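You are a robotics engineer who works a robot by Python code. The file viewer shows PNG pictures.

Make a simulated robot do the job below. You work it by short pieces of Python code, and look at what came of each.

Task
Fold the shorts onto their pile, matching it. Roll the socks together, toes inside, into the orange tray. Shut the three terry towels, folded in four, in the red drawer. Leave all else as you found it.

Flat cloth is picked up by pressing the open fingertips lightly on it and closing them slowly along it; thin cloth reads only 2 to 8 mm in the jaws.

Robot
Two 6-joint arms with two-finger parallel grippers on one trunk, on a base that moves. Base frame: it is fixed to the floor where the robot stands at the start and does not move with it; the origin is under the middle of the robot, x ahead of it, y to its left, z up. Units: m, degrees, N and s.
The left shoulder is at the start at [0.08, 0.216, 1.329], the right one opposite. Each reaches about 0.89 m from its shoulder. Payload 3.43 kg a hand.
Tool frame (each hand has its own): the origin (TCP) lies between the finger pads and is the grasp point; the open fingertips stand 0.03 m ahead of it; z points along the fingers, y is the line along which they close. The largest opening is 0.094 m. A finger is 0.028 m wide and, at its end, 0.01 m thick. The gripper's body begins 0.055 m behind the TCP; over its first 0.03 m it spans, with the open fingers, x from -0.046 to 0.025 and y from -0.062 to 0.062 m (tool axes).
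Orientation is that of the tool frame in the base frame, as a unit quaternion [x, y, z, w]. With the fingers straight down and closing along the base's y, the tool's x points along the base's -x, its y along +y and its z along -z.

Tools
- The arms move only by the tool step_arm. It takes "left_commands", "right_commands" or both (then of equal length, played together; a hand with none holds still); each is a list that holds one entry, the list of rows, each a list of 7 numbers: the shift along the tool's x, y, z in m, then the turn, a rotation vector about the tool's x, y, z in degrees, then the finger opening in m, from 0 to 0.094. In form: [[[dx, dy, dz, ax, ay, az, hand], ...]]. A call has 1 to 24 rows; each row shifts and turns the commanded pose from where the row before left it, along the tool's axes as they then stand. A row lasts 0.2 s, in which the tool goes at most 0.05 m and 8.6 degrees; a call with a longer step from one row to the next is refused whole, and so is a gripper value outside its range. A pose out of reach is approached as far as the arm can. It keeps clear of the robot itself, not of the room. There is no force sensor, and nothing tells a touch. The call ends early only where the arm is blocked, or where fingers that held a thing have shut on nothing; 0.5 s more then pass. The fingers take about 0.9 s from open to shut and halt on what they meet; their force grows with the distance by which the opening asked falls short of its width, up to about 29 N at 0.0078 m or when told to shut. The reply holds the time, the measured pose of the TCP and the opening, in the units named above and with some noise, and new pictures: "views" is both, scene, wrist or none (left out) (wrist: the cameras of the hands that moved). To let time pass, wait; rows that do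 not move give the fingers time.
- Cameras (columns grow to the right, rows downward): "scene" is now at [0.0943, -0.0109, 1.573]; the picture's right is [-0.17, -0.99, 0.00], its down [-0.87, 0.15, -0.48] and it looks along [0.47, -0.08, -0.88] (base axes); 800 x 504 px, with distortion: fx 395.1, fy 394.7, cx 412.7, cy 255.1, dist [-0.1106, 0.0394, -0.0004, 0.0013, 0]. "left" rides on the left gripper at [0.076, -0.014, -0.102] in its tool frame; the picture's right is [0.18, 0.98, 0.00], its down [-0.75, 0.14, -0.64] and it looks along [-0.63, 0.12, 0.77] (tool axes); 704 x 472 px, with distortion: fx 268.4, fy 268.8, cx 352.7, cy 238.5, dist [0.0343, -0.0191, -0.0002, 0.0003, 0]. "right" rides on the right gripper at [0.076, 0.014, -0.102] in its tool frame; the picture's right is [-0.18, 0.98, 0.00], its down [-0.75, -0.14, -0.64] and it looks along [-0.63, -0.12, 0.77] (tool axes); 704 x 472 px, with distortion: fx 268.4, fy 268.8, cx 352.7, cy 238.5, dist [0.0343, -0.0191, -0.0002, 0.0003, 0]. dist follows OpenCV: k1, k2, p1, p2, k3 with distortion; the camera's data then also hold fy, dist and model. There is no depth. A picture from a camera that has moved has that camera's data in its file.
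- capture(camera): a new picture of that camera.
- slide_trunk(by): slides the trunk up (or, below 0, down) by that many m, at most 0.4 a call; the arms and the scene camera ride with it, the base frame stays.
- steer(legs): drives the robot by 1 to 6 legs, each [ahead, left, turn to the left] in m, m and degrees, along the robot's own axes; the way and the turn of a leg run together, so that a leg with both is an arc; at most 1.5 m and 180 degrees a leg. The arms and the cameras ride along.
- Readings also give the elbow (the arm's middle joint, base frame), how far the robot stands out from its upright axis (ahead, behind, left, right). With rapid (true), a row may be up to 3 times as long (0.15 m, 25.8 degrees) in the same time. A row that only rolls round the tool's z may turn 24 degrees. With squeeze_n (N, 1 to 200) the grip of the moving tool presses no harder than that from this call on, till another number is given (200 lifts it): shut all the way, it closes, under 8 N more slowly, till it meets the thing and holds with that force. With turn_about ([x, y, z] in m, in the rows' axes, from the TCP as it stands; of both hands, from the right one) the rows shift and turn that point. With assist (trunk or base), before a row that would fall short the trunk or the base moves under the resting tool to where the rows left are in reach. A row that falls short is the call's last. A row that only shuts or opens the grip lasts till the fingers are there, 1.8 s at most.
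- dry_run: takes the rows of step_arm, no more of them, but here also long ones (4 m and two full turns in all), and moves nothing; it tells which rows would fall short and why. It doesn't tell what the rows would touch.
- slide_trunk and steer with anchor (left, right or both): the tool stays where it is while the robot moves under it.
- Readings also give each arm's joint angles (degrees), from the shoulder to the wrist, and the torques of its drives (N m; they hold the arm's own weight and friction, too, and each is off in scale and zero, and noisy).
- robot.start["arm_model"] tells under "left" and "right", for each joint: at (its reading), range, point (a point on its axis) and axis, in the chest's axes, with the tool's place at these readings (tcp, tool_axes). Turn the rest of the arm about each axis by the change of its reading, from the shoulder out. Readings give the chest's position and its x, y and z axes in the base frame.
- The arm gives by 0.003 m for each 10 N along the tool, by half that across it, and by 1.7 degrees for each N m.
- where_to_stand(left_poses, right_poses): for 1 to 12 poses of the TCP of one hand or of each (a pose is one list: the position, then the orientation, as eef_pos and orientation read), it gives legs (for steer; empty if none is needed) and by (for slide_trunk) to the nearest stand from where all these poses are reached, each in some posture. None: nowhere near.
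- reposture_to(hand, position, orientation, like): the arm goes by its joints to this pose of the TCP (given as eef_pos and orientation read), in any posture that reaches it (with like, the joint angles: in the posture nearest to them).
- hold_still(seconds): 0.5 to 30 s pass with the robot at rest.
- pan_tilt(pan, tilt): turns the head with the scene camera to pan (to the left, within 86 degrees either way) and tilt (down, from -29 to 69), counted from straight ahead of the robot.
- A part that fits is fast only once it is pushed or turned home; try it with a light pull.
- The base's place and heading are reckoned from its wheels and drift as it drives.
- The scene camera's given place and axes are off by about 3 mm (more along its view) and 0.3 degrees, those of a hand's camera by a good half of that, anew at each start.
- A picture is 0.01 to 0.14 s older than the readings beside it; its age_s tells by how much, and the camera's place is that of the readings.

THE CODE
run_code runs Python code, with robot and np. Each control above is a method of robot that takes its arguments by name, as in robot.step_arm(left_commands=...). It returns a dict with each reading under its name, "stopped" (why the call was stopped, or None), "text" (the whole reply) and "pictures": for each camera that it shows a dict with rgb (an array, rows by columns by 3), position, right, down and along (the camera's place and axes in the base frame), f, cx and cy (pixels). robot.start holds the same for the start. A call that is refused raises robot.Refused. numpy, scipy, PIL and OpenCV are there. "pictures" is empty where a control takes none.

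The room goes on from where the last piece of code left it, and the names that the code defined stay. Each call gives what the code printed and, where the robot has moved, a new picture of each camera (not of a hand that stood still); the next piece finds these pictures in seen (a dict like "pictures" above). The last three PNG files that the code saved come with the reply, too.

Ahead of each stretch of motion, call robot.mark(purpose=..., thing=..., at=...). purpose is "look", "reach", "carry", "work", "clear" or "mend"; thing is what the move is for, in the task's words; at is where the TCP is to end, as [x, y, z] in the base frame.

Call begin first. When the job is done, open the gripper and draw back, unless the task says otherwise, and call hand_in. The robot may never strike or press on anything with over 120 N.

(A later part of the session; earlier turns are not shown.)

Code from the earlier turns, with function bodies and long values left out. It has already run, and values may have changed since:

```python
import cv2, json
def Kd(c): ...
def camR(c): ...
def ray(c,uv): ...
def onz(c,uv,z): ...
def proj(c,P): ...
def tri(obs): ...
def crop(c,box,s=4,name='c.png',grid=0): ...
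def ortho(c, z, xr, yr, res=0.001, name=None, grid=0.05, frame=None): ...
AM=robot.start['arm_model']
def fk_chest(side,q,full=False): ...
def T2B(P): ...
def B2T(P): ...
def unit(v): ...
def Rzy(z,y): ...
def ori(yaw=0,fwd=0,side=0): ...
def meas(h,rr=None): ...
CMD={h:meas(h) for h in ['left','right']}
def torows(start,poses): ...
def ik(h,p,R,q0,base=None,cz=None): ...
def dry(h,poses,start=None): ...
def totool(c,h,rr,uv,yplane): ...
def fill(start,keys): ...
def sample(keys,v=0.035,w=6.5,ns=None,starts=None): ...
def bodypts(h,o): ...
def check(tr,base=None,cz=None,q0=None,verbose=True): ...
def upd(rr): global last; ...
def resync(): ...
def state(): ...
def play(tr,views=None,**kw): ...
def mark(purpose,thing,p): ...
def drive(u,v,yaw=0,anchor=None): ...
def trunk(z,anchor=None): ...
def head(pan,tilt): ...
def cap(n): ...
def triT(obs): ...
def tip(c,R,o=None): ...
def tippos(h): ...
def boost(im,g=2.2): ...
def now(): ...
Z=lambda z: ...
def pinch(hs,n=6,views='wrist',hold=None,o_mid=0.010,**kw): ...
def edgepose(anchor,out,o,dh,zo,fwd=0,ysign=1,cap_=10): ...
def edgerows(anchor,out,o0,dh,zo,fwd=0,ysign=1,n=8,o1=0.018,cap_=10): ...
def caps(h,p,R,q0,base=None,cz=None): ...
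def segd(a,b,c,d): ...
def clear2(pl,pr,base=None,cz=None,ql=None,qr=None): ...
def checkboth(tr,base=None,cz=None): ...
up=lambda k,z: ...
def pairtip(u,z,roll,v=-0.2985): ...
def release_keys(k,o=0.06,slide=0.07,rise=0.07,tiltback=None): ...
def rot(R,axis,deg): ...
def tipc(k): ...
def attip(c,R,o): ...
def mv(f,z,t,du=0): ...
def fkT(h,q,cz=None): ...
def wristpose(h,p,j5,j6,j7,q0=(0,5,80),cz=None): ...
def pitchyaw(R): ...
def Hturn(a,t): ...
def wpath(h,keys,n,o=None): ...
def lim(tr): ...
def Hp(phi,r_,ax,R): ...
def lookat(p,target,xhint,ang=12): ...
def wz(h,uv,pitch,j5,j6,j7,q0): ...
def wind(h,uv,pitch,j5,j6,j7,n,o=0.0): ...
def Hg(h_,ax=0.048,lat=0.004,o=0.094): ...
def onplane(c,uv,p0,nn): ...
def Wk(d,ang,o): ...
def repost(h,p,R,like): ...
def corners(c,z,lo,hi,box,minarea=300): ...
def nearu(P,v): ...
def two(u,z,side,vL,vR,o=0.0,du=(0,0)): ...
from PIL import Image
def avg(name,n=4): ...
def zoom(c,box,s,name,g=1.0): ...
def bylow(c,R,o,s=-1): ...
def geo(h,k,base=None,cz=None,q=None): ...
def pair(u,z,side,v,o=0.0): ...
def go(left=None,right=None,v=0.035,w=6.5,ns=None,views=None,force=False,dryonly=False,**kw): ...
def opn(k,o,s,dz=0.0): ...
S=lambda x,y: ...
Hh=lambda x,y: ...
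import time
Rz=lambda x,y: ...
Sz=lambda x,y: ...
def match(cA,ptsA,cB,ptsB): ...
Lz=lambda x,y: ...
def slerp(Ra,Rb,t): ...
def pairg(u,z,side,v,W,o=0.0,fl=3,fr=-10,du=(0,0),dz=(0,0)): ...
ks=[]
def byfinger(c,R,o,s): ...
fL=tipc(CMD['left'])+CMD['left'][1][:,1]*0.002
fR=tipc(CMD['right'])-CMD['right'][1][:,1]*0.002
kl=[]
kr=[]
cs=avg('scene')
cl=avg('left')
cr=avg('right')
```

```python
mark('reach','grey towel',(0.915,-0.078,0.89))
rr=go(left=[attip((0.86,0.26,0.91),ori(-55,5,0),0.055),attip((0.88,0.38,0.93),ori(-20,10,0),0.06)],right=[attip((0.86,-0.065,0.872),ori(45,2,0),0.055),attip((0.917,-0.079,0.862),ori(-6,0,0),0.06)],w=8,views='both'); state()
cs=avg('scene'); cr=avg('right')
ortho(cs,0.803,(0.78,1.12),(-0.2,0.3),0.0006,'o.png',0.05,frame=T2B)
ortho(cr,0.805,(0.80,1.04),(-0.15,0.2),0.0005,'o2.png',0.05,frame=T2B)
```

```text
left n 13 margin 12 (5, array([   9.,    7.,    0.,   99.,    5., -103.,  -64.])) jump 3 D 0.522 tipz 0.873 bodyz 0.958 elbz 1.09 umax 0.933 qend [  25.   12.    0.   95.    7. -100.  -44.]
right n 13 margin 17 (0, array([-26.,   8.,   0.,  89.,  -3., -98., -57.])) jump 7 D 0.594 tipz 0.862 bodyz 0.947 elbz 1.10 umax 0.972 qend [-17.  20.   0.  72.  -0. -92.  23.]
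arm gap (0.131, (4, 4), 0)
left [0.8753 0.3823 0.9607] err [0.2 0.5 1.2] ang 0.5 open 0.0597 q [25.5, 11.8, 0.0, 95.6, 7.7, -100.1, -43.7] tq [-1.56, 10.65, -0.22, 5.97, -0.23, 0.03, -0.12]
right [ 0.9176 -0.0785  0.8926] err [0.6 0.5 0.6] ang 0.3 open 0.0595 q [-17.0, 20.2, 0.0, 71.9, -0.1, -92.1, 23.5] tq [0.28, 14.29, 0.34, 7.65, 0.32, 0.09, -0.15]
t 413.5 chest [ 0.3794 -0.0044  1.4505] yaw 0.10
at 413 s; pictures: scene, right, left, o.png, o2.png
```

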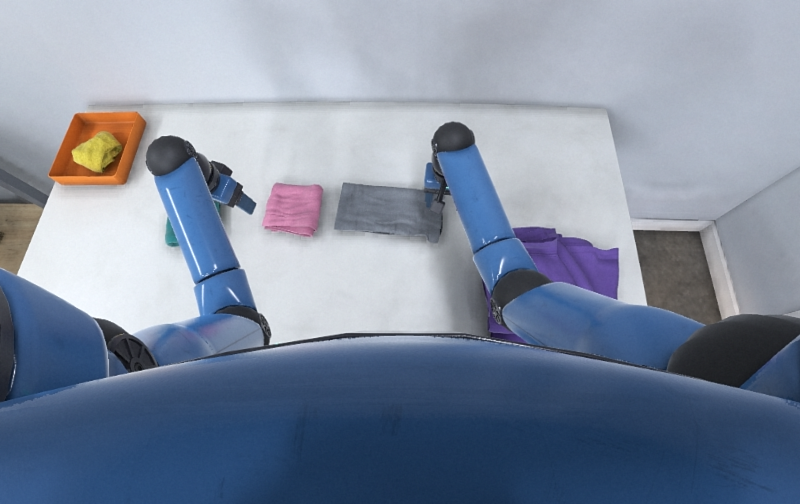

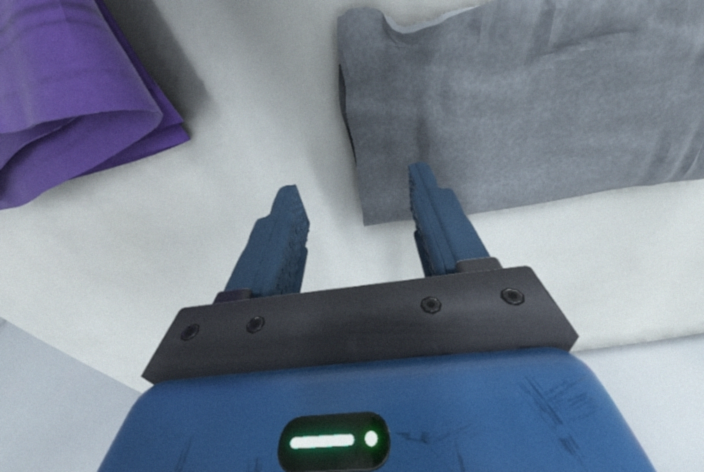

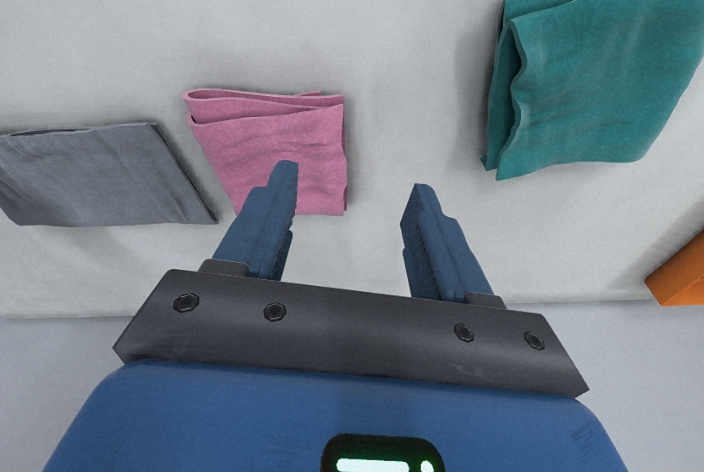

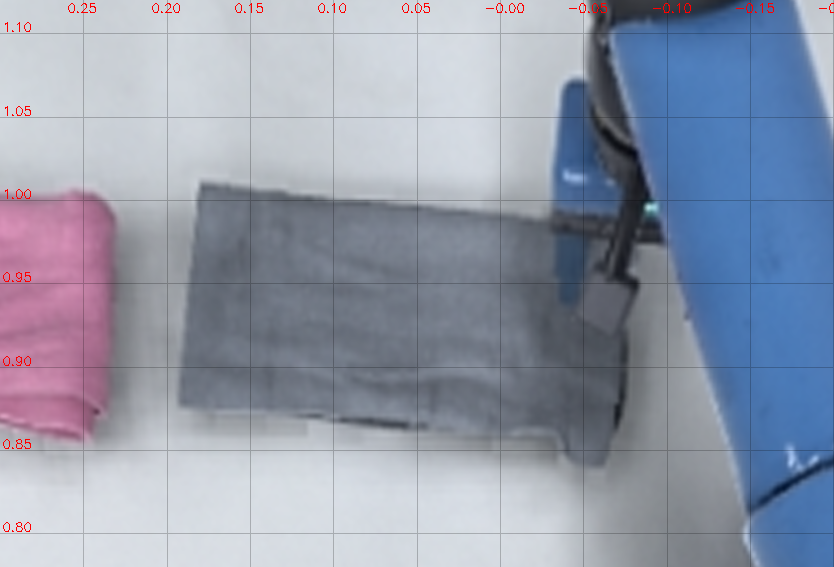

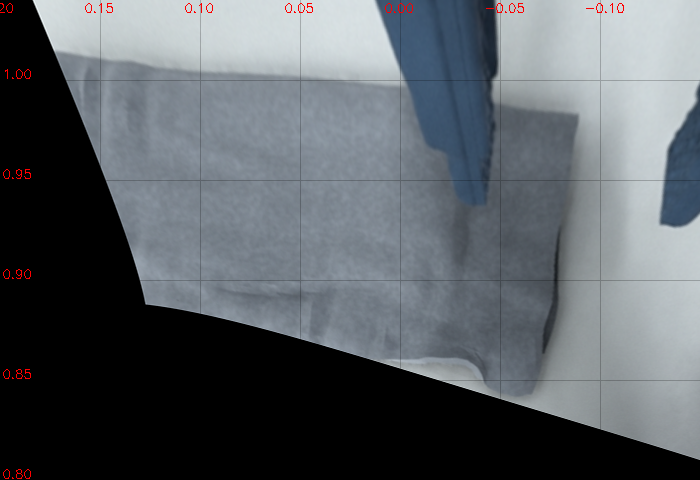

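```python
anc=(0.918,-0.045); out=(-0.1,-1)
k=edgepose(anc,out,0.06,0.0055,0.797,ysign=-1)
mark('reach','grey towel',k[0])
rr=go(right=[up(k,0.02),k],v=[0.03,0.012])
rows=edgerows(anc,out,0.06,0.0055,0.797,ysign=-1,n=7,o1=0.018)
assert check({'right':rows})
rr=play({'right':rows},'wrist'); state()
assert meas('right')[2]>0.0075
ks=[attip((0.92,-0.035,0.86),ori(-5,3,8),0.0),attip((0.925,-0.04,0.97),ori(-2,10,4),0.0),attip((0.935,-0.085,1.058),ori(0,16,0),0.0)]
mark('work','grey towel',ks[-1][0])
rr=go(right=ks,v=0.035,views='both'); state()
time.sleep(1.5); cs=cap('scene'); cl=cap('left'); Image.fromarray(cl['rgb']).save('l.png')
```

```text
right n 4 margin 29 (0, array([-16.,  20.,   0.,  67.,   3., -86.,  22.])) jump 6 D 0.628 tipz 0.796 bodyz 0.879 elbz 1.12 umax 0.970 qend [-15.  21.   0.  59.   5. -78.  20.]
arm gap (0.313, (0, 0), 0)
right n 9 margin 37 (0, array([-15.,  21.,   0.,  59.,   6., -78.,  20.])) jump 1 D 0.632 tipz 0.795 bodyz 0.872 elbz 1.13 umax 0.969 qend [-15.  21.   0.  58.  10. -76.  19.]
left [0.8745 0.3821 0.9611] err [-0.6  0.3  1.6] ang 0.4 open 0.0597 q [25.4, 11.7, 0.0, 95.6, 7.6, -100.1, -43.8] tq [-1.27, 11.55, -0.07, 5.73, -0.15, 0.12, -0.06]
right [ 0.9189 -0.0576  0.8338] err [2.3 1.4 5.5] ang 0.9 open 0.0103 q [-15.1, 20.9, 0.0, 59.3, 10.1, -76.1, 19.2] tq [0.27, 10.13, 0.14, 4.68, -0.11, -0.06, -0.15]
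t 417.3 chest [ 0.3782 -0.004   1.4505] yaw 0.10
right n 8 margin 3 (7, array([ -18.,   20.,    0.,  107.,   -5., -112.,   15.])) jump 8 D 0.611 tipz 0.829 bodyz 0.904 elbz 1.12 umax 0.967 qend [ -18.   20.    0.  107.   -5. -112.   15.]
arm gap (0.299, (3, 3), 3)
left [0.8756 0.3819 0.9605] err [0.5 0.2 1. ] ang 0.4 open 0.0597 q [25.4, 11.7, 0.0, 95.6, 7.6, -100.1, -43.7] tq [-1.48, 11.31, -0.26, 5.27, -0.16, 0.16, -0.03]
right [ 0.9275 -0.0856  1.0881] err [ 0.7 -0.6  1.3] ang 0.3 open 0.0088 q [-17.8, 19.7, 0.0, 107.7, -5.1, -112.1, 15.6] tq [-0.2, 13.04, -0.18, 7.46, 0.24, 0.55, -0.08]
t 419.6 chest [ 0.3797 -0.0039  1.4505] yaw 0.10
at 423 s; pictures: scene, right, l.png
```

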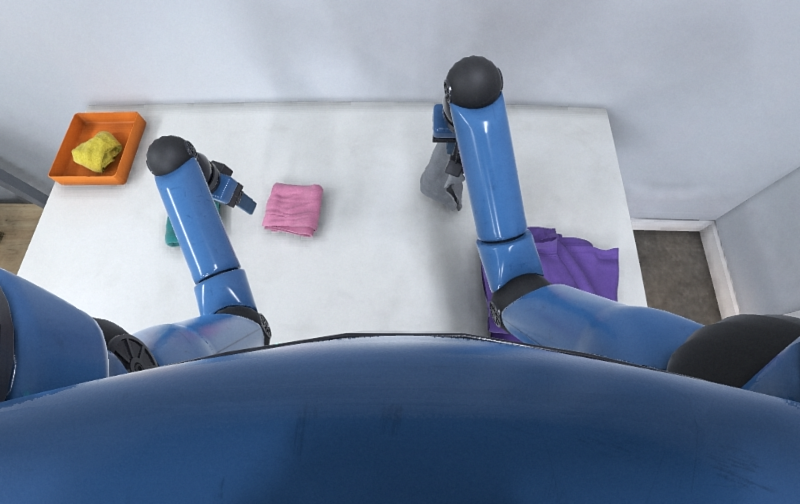

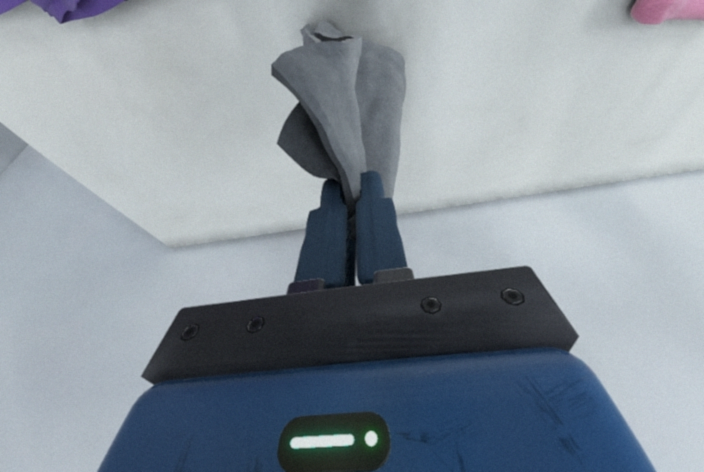

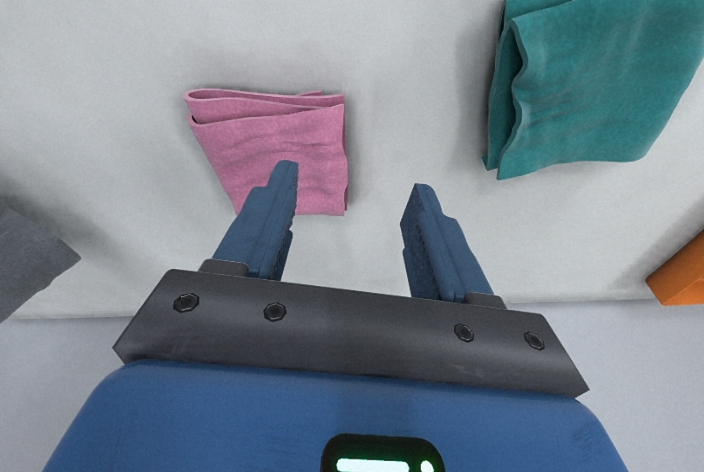

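```python
ks=[attip((0.932,-0.072,1.032),ori(0,12,2),0.0),attip((0.927,-0.032,1.0),ori(0,8,4),0.0),attip((0.922,0.023,0.958),ori(0,5,7),0.0),attip((0.92,0.08,0.91),ori(0,4,10),0.0),attip((0.92,0.125,0.882),ori(0,4,13),0.0),attip((0.92,0.168,0.868),ori(0,4,15),0.0)]
mark('work','grey towel',ks[-1][0])
rr=go(right=ks,v=0.025,views='both'); state()
cs=avg('scene'); cr=avg('right'); cl=avg('left')
ortho(cs,0.803,(0.78,1.12),(-0.2,0.3),0.0006,'o.png',0.05,frame=T2B)
ortho(cr,0.805,(0.80,1.06),(-0.15,0.25),0.0005,'o2.png',0.05,frame=T2B)
```

```text
right n 13 margin 4 (0, array([ -18.,   20.,    0.,  103.,   -2., -111.,   17.])) jump 7 D 0.656 tipz 0.864 bodyz 0.932 elbz 1.12 umax 0.961 qend [-36.  36.   0.  45.  10. -69.  33.]
arm gap (0.128, (3, 3), 12)
left [0.8758 0.3822 0.9602] err [0.7 0.4 0.7] ang 0.4 open 0.0597 q [25.4, 11.7, 0.0, 95.6, 7.6, -100.1, -43.7] tq [-1.32, 11.48, -0.29, 5.92, -0.1, 0.05, -0.09]
right [0.9199 0.1607 0.8981] err [2.  0.5 1.2] ang 0.4 open 0.0088 q [-36.1, 36.1, 0.0, 45.5, 10.3, -69.5, 33.5] tq [-0.57, 18.67, -0.14, 8.21, 0.61, 0.29, -0.05]
t 426.5 chest [ 0.3799 -0.0035  1.4504] yaw 0.10
at 427 s; pictures: scene, right, o.png, o2.png
```

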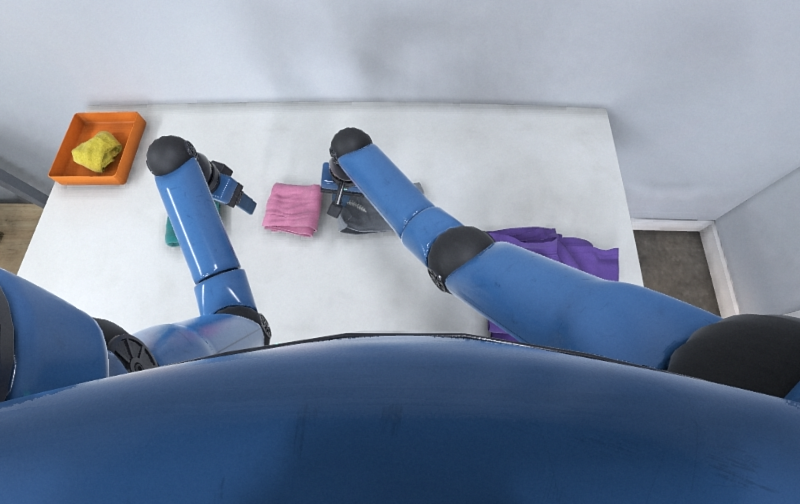

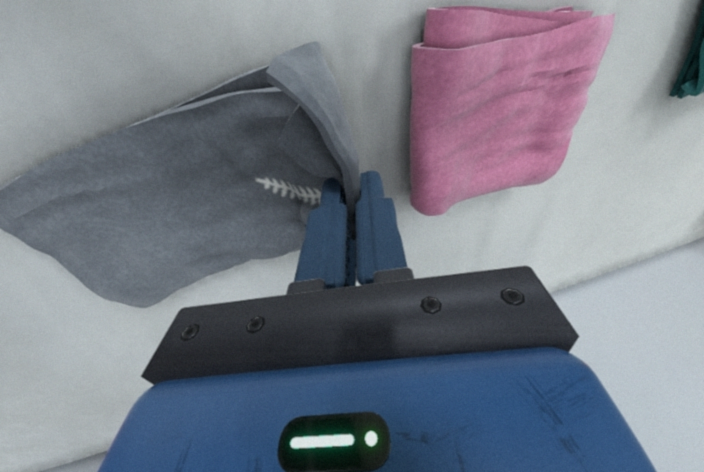

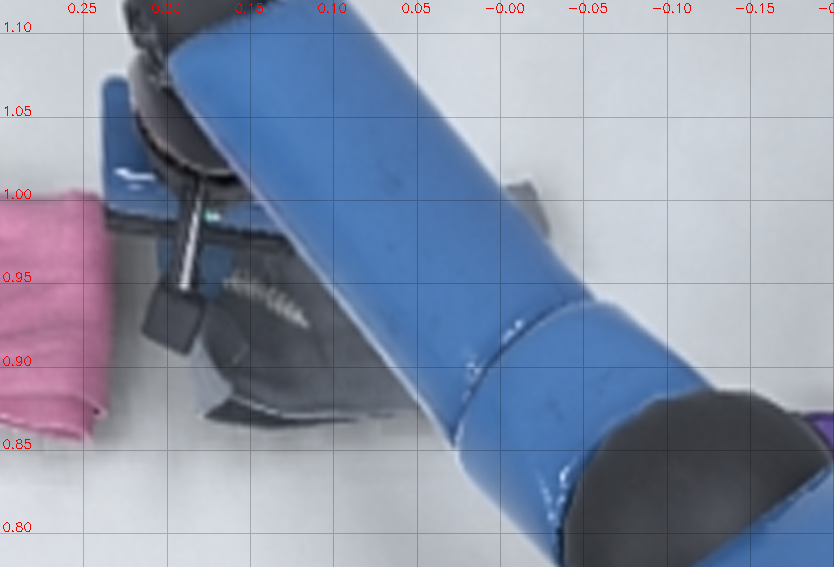

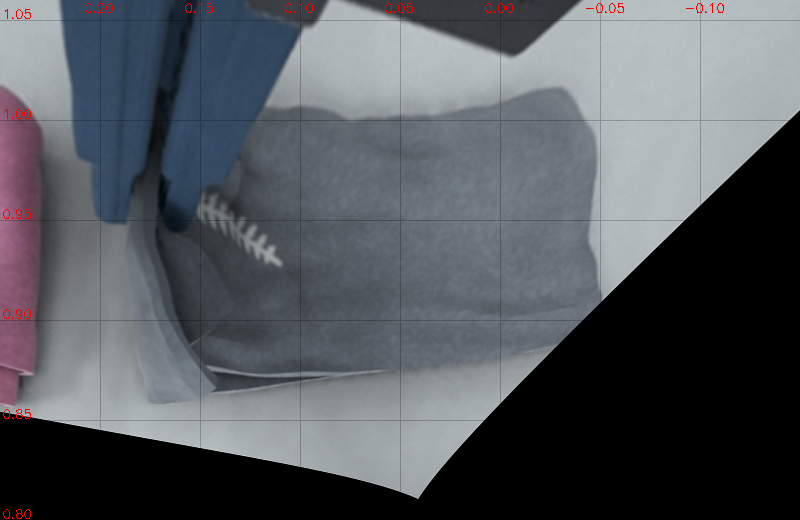

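```python
ks=[attip((0.924,0.135,0.893),ori(1,3,10),0.0),attip((0.93,0.085,0.903),ori(3,1,8),0.0),attip((0.937,0.032,0.887),ori(5,0,9),0.0),attip((0.941,-0.002,0.852),ori(7,0,10),0.0),attip((0.943,-0.016,0.823),ori(8,0,10),0.0)]
mark('work','grey towel',ks[-1][0])
rr=go(right=ks,v=[0.028,0.028,0.028,0.025,0.018],views='both'); state()
cs=avg('scene'); cr=avg('right')
ortho(cs,0.808,(0.78,1.12),(-0.2,0.3),0.0006,'o.png',0.05,frame=T2B)
ortho(cr,0.808,(0.80,1.06),(-0.15,0.25),0.0005,'o2.png',0.05,frame=T2B)
```

```text
right n 10 margin 27 (4, array([-26.,  30.,   0.,  62.,   8., -88.,  22.])) jump 7 D 0.649 tipz 0.821 bodyz 0.896 elbz 1.15 umax 1.003 qend [-18.  29.   0.  49.  10. -77.   8.]
arm gap (0.137, (3, 3), 0)
left [0.8755 0.3818 0.9605] err [ 0.4 -0.   1. ] ang 0.4 open 0.0597 q [25.4, 11.7, 0.0, 95.6, 7.6, -100.1, -43.7] tq [-1.24, 11.58, -0.12, 5.62, -0.14, 0.11, -0.03]
right [ 0.9446 -0.0215  0.8537] err [ 0.9 -0.3  1.2] ang 0.5 open 0.0088 q [-18.1, 29.6, 0.0, 49.3, 10.3, -77.1, 8.6] tq [-0.57, 16.47, 0.46, 6.84, 0.3, 0.11, -0.11]
t 429.4 chest [ 0.3796 -0.0043  1.4505] yaw 0.10
at 429 s; pictures: scene, right, o.png, o2.png
```

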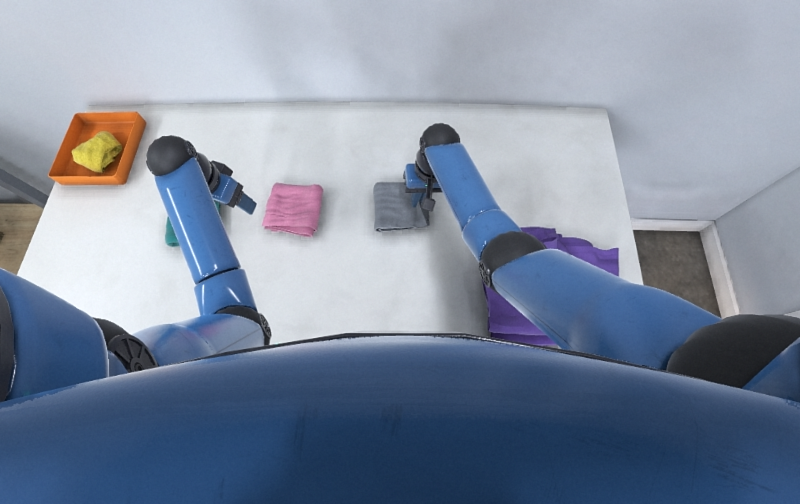

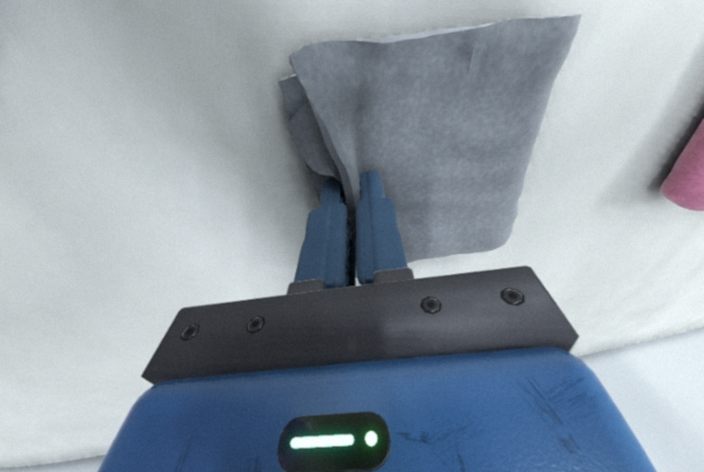

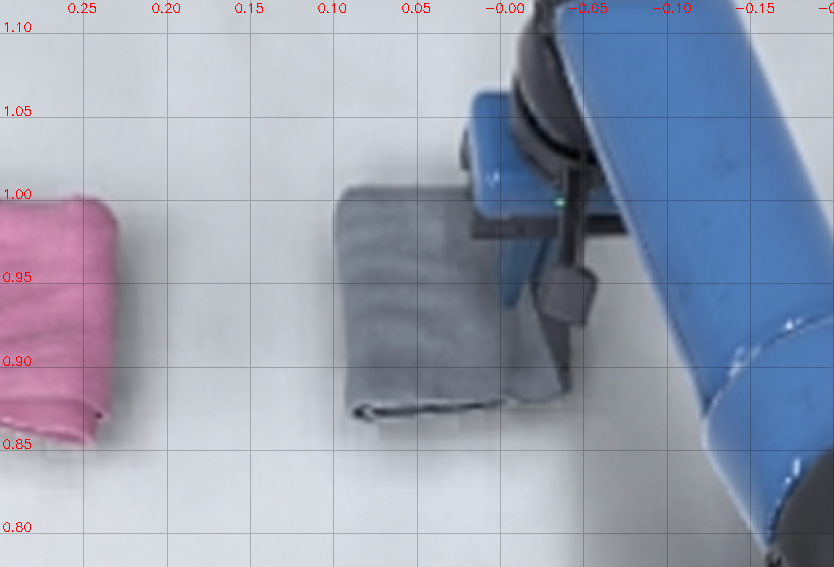

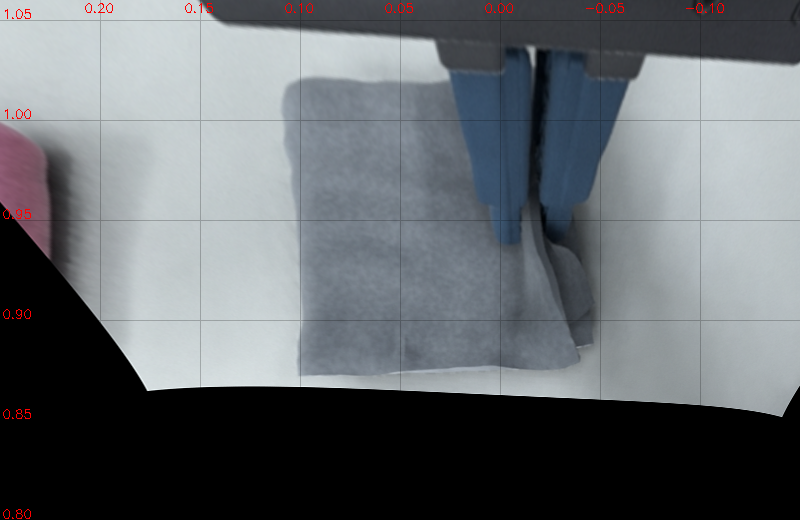

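```python
mark('clear','grey towel',(0.80,-0.24,0.98))
k=CMD['right']; kl0=CMD['left']
kr=[opn(k,0.024,-1,0.001),opn(k,0.06,-1,0.007),opn(k,0.06,-1,0.04),attip((0.89,-0.15,0.93),ori(20,15,0),0.06),attip((0.80,-0.24,0.96),ori(50,20,-20),0.06)]
kl=[kl0,kl0,kl0,attip((0.91,0.23,0.91),ori(-6,6,0),0.07),attip((0.94,0.10,0.88),ori(4,0,0),0.075)]
rr=go(left=kl,right=kr,ns=[2,3,2,None,None],v=0.04,views='both'); state()
cs=avg('scene'); cl=avg('left')
ortho(cs,0.808,(0.78,1.12),(-0.2,0.3),0.0006,'o.png',0.05,frame=T2B)
ortho(cl,0.812,(0.82,1.06),(-0.12,0.25),0.0005,'o2.png',0.05,frame=T2B)
```

```text
left n 17 margin 15 (7, array([  25.,   12.,    0.,   95.,    7., -100.,  -42.])) jump 10 D 0.597 tipz 0.880 bodyz 0.965 elbz 1.10 umax 0.993 qend [-13.  23.   0.  71.  -0. -94.  17.]
right n 17 margin 19 (16, array([  7., -19.,   0., 128.,   5., -82., -53.])) jump 12 D 0.649 tipz 0.820 bodyz 0.896 elbz 1.09 umax 1.007 qend [  7. -19.   0. 128.   5. -82. -53.]
arm gap (0.251, (3, 3), 12)
left [0.9414 0.0996 0.9117] err [ 1.4 -0.4  1.7] ang 0.2 open 0.0747 q [-13.3, 23.0, 0.0, 71.1, 0.0, -94.0, 17.3] tq [-0.89, 14.13, -0.15, 5.9, -0.23, -0.05, -0.09]
right [ 0.786  -0.2406  0.9867] err [0.1 0.2 0.2] ang 0.3 open 0.06 q [6.7, -18.7, 0.0, 128.4, 4.5, -81.8, -52.3] tq [-0.47, 2.07, -0.06, 8.22, 0.25, 0.59, -0.09]
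t 433.5 chest [ 0.3799 -0.004   1.4505] yaw 0.10
at 434 s; pictures: scene, right, left, o.png, o2.png
```

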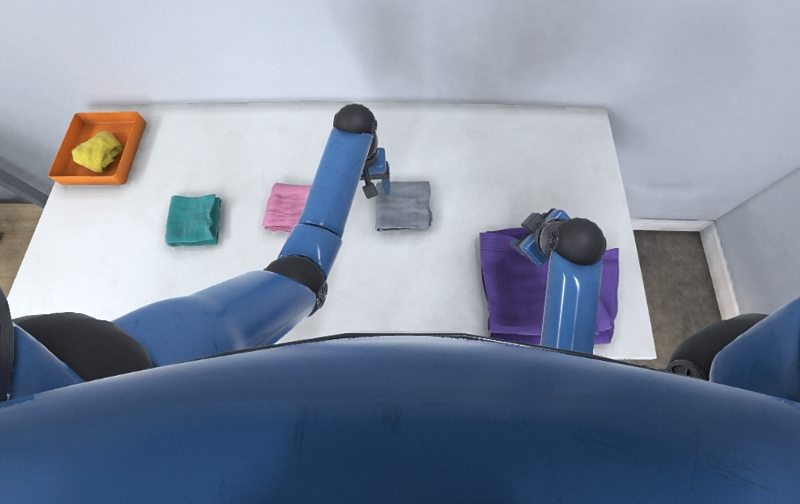

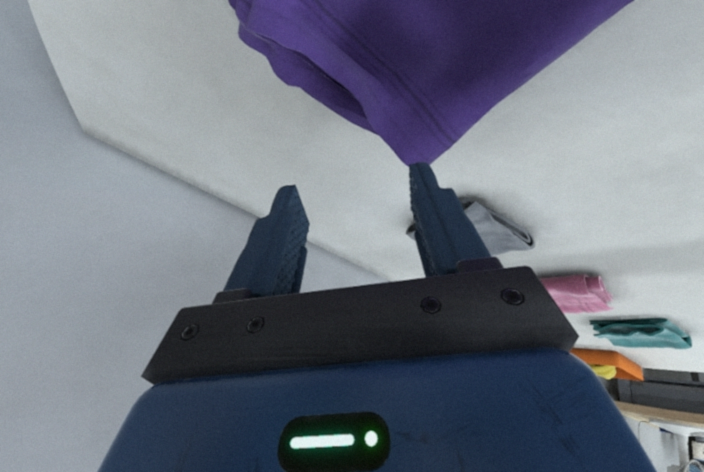

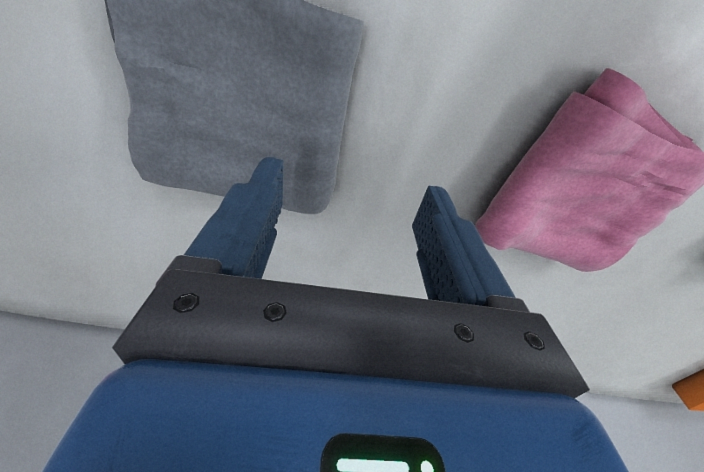

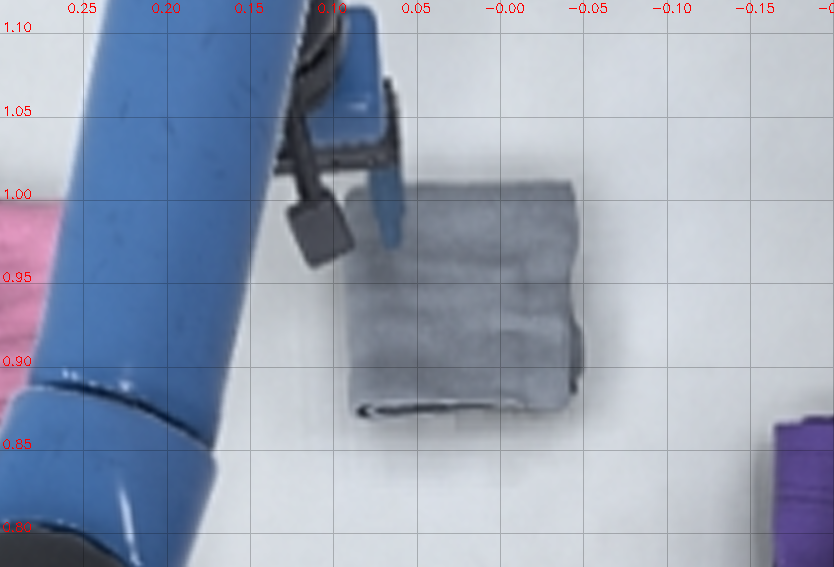

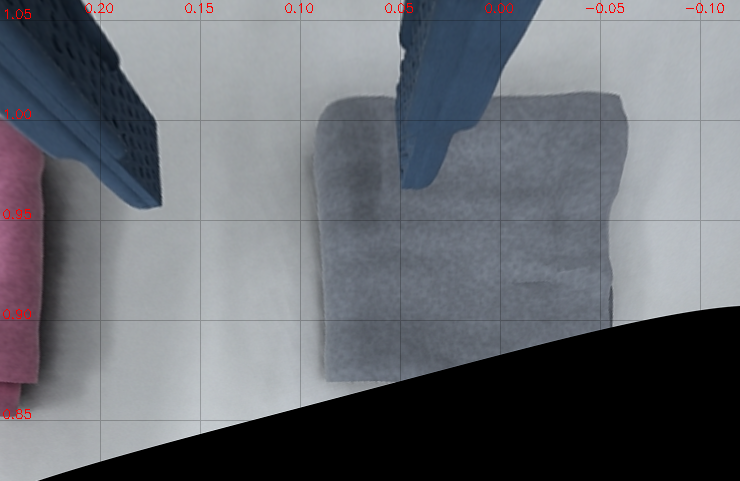

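```python
anc=(0.941,0.090-0.038); out=(0.03,1)
k=edgepose(anc,out,0.068,0.011,0.797,ysign=1,cap_=15)
mark('reach','grey towel',k[0])
rr=go(left=[up(k,0.025),k],v=[0.03,0.012])
rows=edgerows(anc,out,0.068,0.011,0.797,ysign=1,n=7,o1=0.026,cap_=15)
assert check({'left':rows})
rr=play({'left':rows},'both'); state()
```

```text
left n 4 margin 29 (0, array([-12.,  23.,   0.,  64.,   5., -86.,  12.])) jump 8 D 0.645 tipz 0.795 bodyz 0.876 elbz 1.13 umax 0.994 qend [-11.  26.   0.  52.   9. -76.   6.]
arm gap (0.286, (3, 6), 0)
left n 9 margin 39 (0, array([-10.,  26.,   0.,  51.,  10., -76.,   6.])) jump 2 D 0.650 tipz 0.794 bodyz 0.866 elbz 1.14 umax 0.994 qend [-10.  27.   0.  49.  15. -74.   4.]
left [0.9446 0.0708 0.838 ] err [ 3.  -1.5  8.5] ang 0.7 open 0.0115 q [-10.2, 26.4, 0.0, 50.6, 15.9, -74.9, 4.6] tq [-0.48, 9.03, -0.31, 1.7, -1.03, 0.24, -0.08]
right [ 0.7843 -0.2412  0.9871] err [-1.7 -0.4  0.6] ang 0.4 open 0.06 q [6.7, -18.7, 0.0, 128.3, 4.5, -81.8, -52.2] tq [-0.16, 1.62, 0.39, 8.15, 0.33, 0.54, -0.06]
t 437.1 chest [ 0.377  -0.0049  1.4505] yaw 0.10
at 437 s; pictures: scene, left
```

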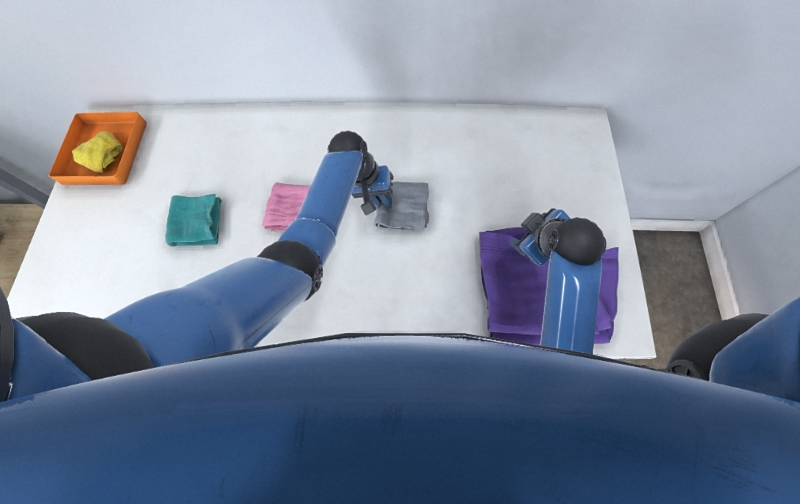

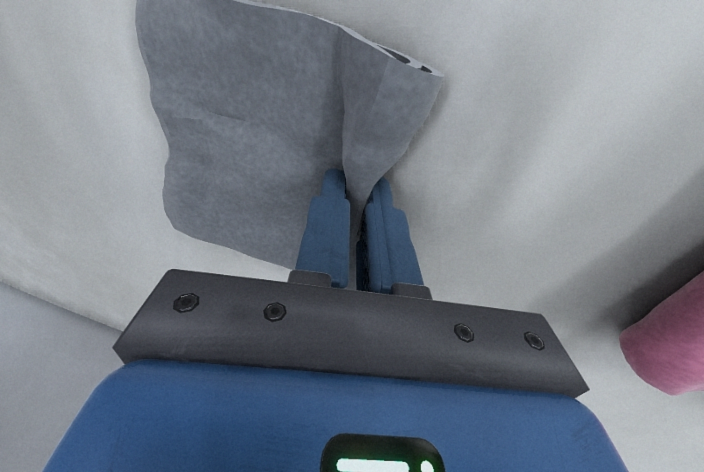

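```python
mark('carry','grey towel',(0.55,0.0,0.99))
ks=[attip((0.94,0.055,0.85),ori(0,2,-12),0.0),attip((0.925,0.07,0.92),ori(0,4,-5),0.0),attip((0.87,0.14,0.96),ori(0,6,0),0.0)]
rr=go(left=ks,v=0.03)
rr=drive(0.06,-0.14,0); state()
cs=avg('scene'); zoom(cs,(240,180,620,340),3,'a.png',1.2)
```

```text
left n 8 margin 7 (7, array([ -11.,    8.,    0.,  105.,   -1., -108.,   10.])) jump 8 D 0.631 tipz 0.825 bodyz 0.895 elbz 1.10 umax 0.990 qend [ -11.    8.    0.  105.   -1. -108.   10.]
arm gap (0.246, (3, 4), 4)
left [ 0.5493 -0.0084  0.9921] err [0. 0. 0.] ang 0.0 open 0.0092 q [-10.6, 8.3, 0.0, 106.2, -0.9, -108.4, 10.4] tq [-1.18, 9.94, 0.01, 5.75, -0.52, 0.16, -0.07]
right [ 0.4609 -0.3874  0.987 ] err [0. 0. 0.] ang 0.0 open 0.06 q [6.7, -18.7, 0.0, 128.4, 4.5, -81.9, -52.2] tq [-0.18, 1.87, 0.17, 8.61, 0.4, 0.72, -0.09]
t 442.5 chest [ 0.0582 -0.1441  1.4505] yaw -1.00
at 443 s; pictures: scene, right, left, a.png
```

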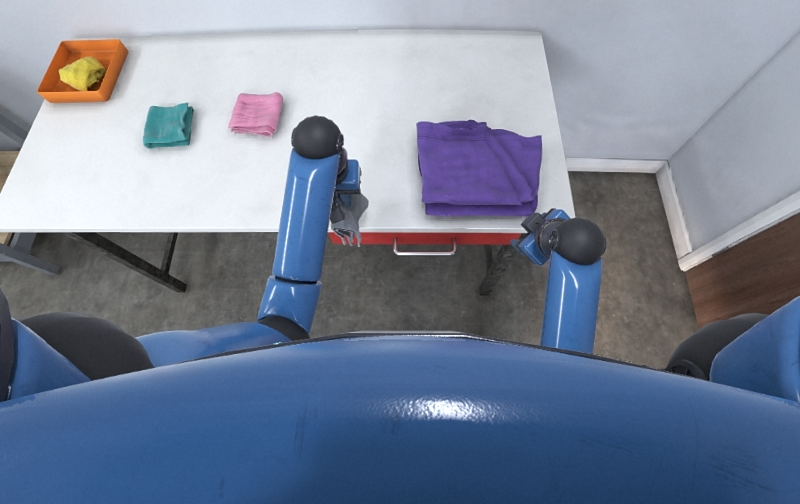

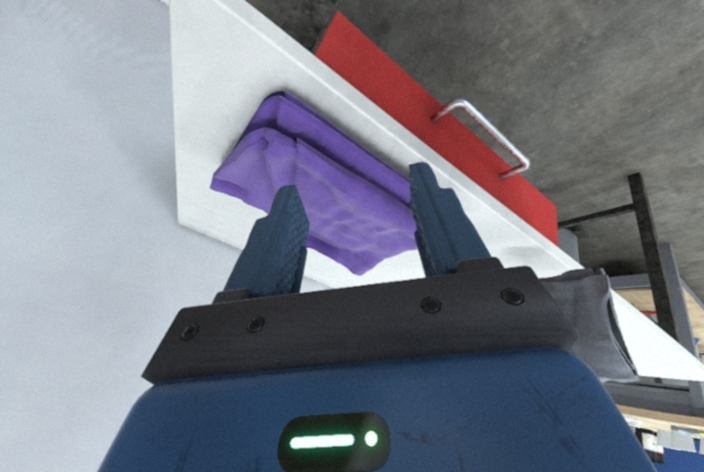

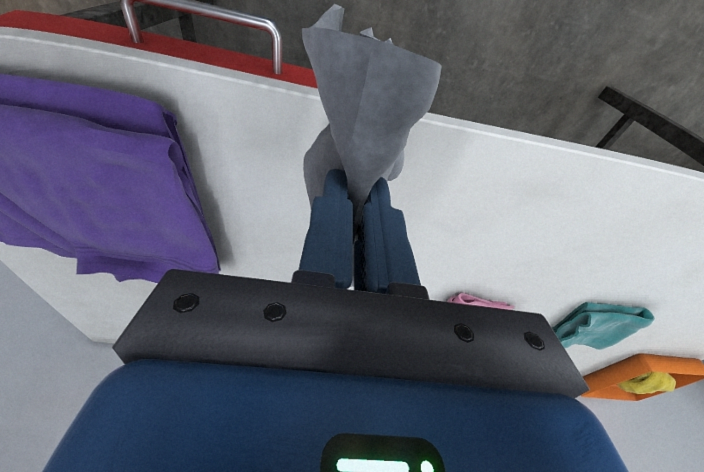

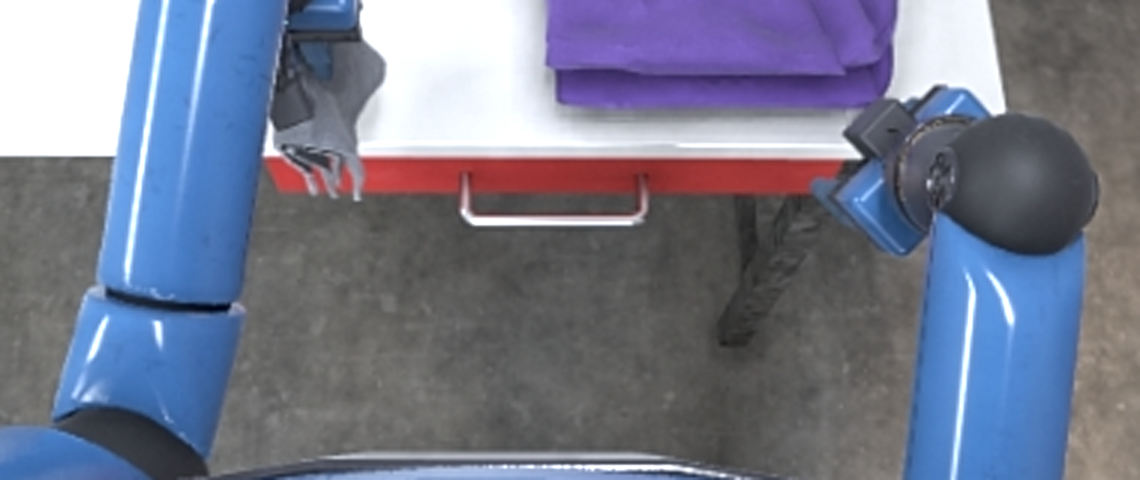

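```python
cl=avg('left'); cr=avg('right')
zoom(cr,(400,70,580,250),5,'b.png'); zoom(cl,(100,0,330,110),4,'c.png'); zoom(cs,(380,220,470,270),10,'a.png')
```

```text
at 443 s; pictures: b.png, c.png, a.png
```

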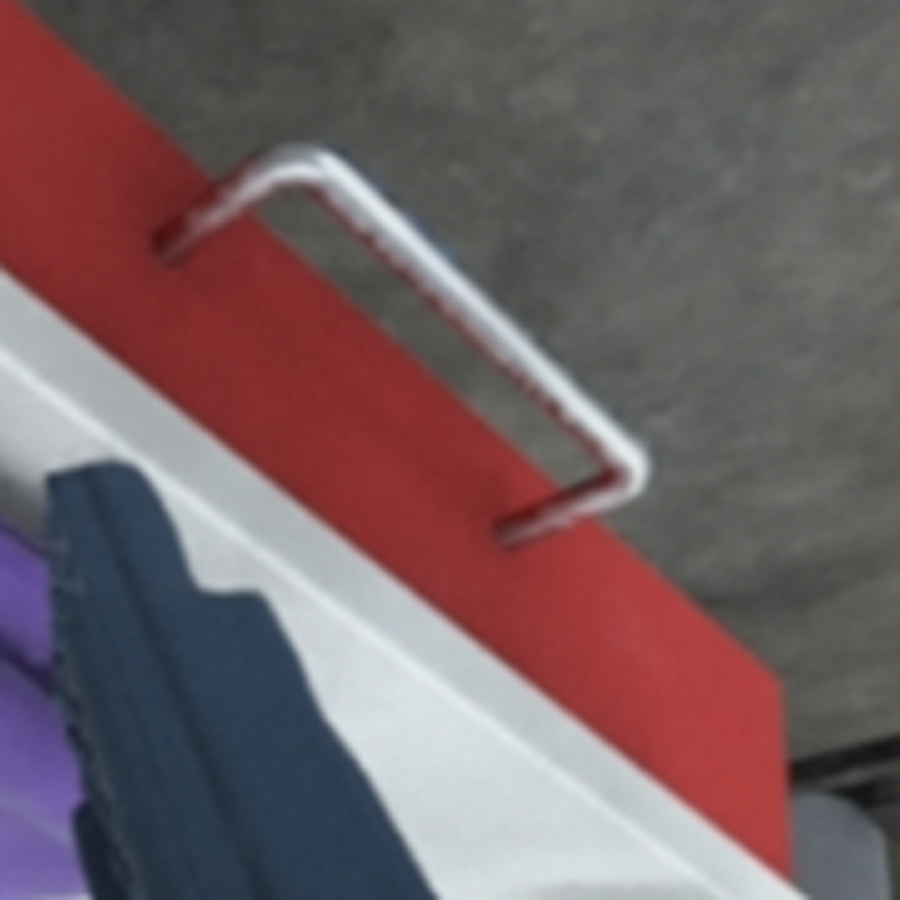

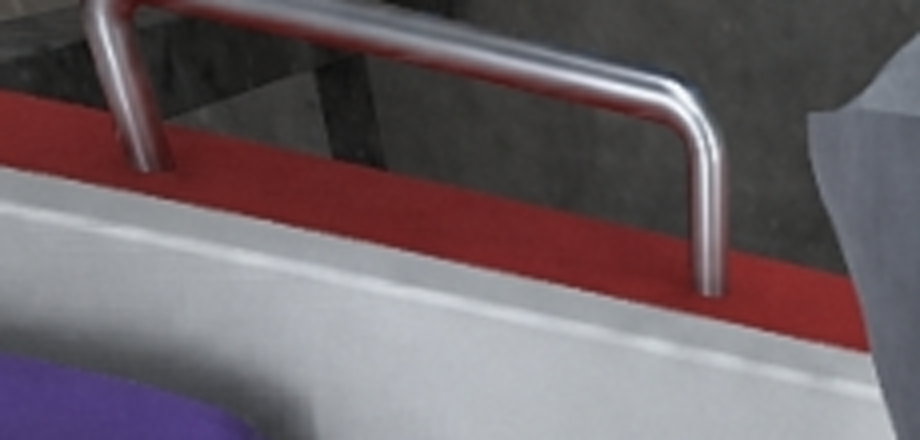

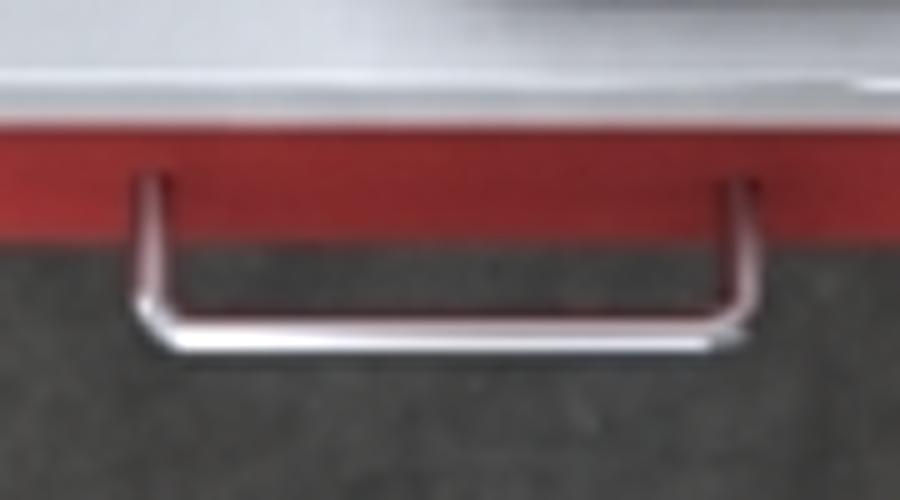

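```python
Rz=lambda x,y:(400+x/5,70+y/5); Lz=lambda x,y:(100+x/4,y/4); Sz=lambda x,y:(380+x/10,220+y/10)
print('footR',triT([(cr,Rz(166,250)),(cl,Lz(152,166)),(cs,Sz(740,185))]))
print('footL',triT([(cr,Rz(503,538)),(cl,Lz(710,292)),(cs,Sz(150,180))]))
print('bendR',triT([(cr,Rz(300,165)),(cs,Sz(735,322))]))
print('bendL',triT([(cr,Rz(632,478)),(cl,Lz(693,112)),(cs,Sz(158,322))]))
print('lowL',triT([(cr,Rz(780,682)),(cs,(240+280/3,180+191/3))]))
for px in [(20,228.3),(200,228.5),(420,228.3),(500,228.4)]: print('edge',B2T(onz(cs,px,0.80)))
for px in [Rz(0,350),Rz(400,660),Rz(720,900)]: print('edge r',B2T(onz(cr,px,0.80)))
print('lowR',B2T(onz(cr,(337,11),0.655)))
print(AM['right']['range'])
```

```text
footR (array([ 0.5743, -0.2638,  0.7055]), [0.0017, 0.001, 0.0026])
footL (array([ 0.5781, -0.1038,  0.7049]), [0.0017, 0.001, 0.0025])
bendR (array([ 0.533 , -0.2592,  0.7065]), [0.0014, 0.0014])
bendL (array([ 0.5348, -0.1065,  0.7077]), [0.0025, 0.0012, 0.0023])
lowL (array([0.5817, 0.074 , 0.6608]), [0.0014, 0.0014])
edge [0.5797 0.9059 0.8   ]
edge [0.5688 0.3935 0.8   ]
edge [ 0.5594 -0.1683  0.8   ]
edge [ 0.5568 -0.3671  0.8   ]
edge r [ 0.559  -0.3186  0.8   ]
edge r [ 0.5636 -0.1699  0.8   ]
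edge r [ 0.5668 -0.0092  0.8   ]
lowR [ 0.5791 -0.4415  0.655 ]
[[-107.0, 107.0], [-66.0, 124.0], [0.0, 0.0], [2.0, 147.0], [-164.0, 164.0], [-115.0, 115.0], [-172.0, 172.0]]
at 443 s; pictures: none, as the robot has not moved
```

```python
YD=-1.1; dU=np.array([np.cos(np.radians(YD)),np.sin(np.radians(YD)),0]); dV=np.array([-dU[1],dU[0],0])
bar=np.array([0.5315,-0.195,0.706])
def hk(pull,tilt,o,back=0.0):
    R=ori(90+YD,0,-tilt); return (bar-pull*dU-(0.010+back)*R[:,2],R,o)
tr=go(right=[hk(0,35,0.036,0.13),hk(0,35,0.034,0.05),hk(0,35,0.034),hk(0.08,32,0),hk(0.22,16,0),hk(0.25,14,0)],dryonly=True)
```

```text
right n 19 margin 21 (0, array([ -5., -21.,   0., 126.,  -1., -77., -47.])) jump 16 D 0.651 tipz 0.676 bodyz 0.724 elbz 9.00 umax 0.559 qend [-62. -17.   0.  80. -15. -57. -20.]
arm gap (0.158, (5, 2), 5)
at 443 s; pictures: scene
```

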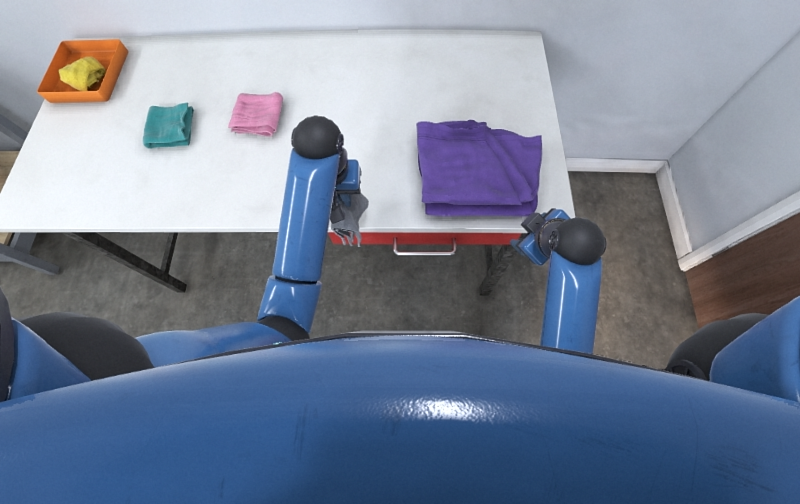

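```python
mark('reach','red drawer',hk(0,35,0)[0])
rr=go(right=[hk(0,35,0.036,0.13),hk(0,35,0.034,0.045)],views='wrist'); state()
cr=avg('right'); im=cr['rgb'].copy()
pts=proj(cr,T2B(np.array([bar+dV*s for s in np.linspace(-0.06,0.08,8)])))
for p_ in pts: cv2.circle(im,(int(round(p_[0])),int(round(p_[1]))),2,(0,255,0),-1)
Image.fromarray(cv2.resize(im[0:300,200:520],None,fx=3,fy=3)).save('a.png')
```

```text
right n 10 margin 21 (0, array([ -5., -21.,   0., 126.,  -2., -76., -47.])) jump 12 D 0.610 tipz 0.711 bodyz 0.761 elbz 9.00 umax 0.540 qend [-35.  -2.   0.  66. -31. -40. -35.]
arm gap (0.158, (5, 2), 5)
left [ 0.5498 -0.008   0.9917] err [ 0.5  0.4 -0.4] ang 0.0 open 0.0092 q [-10.6, 8.3, 0.0, 106.2, -0.9, -108.4, 10.4] tq [-1.28, 10.08, 0.04, 5.32, -0.45, 0.1, -0.06]
right [ 0.4996 -0.1941  0.7509] err [-0.4  0.3 -0.2] ang 0.3 open 0.035 q [-35.4, -1.6, 0.0, 66.5, -32.0, -39.9, -33.8] tq [-0.13, 6.12, -0.26, 7.44, 0.0, 0.37, -0.17]
t 445.6 chest [ 0.059  -0.1436  1.4505] yaw -1.00
at 446 s; pictures: scene, right, a.png
```

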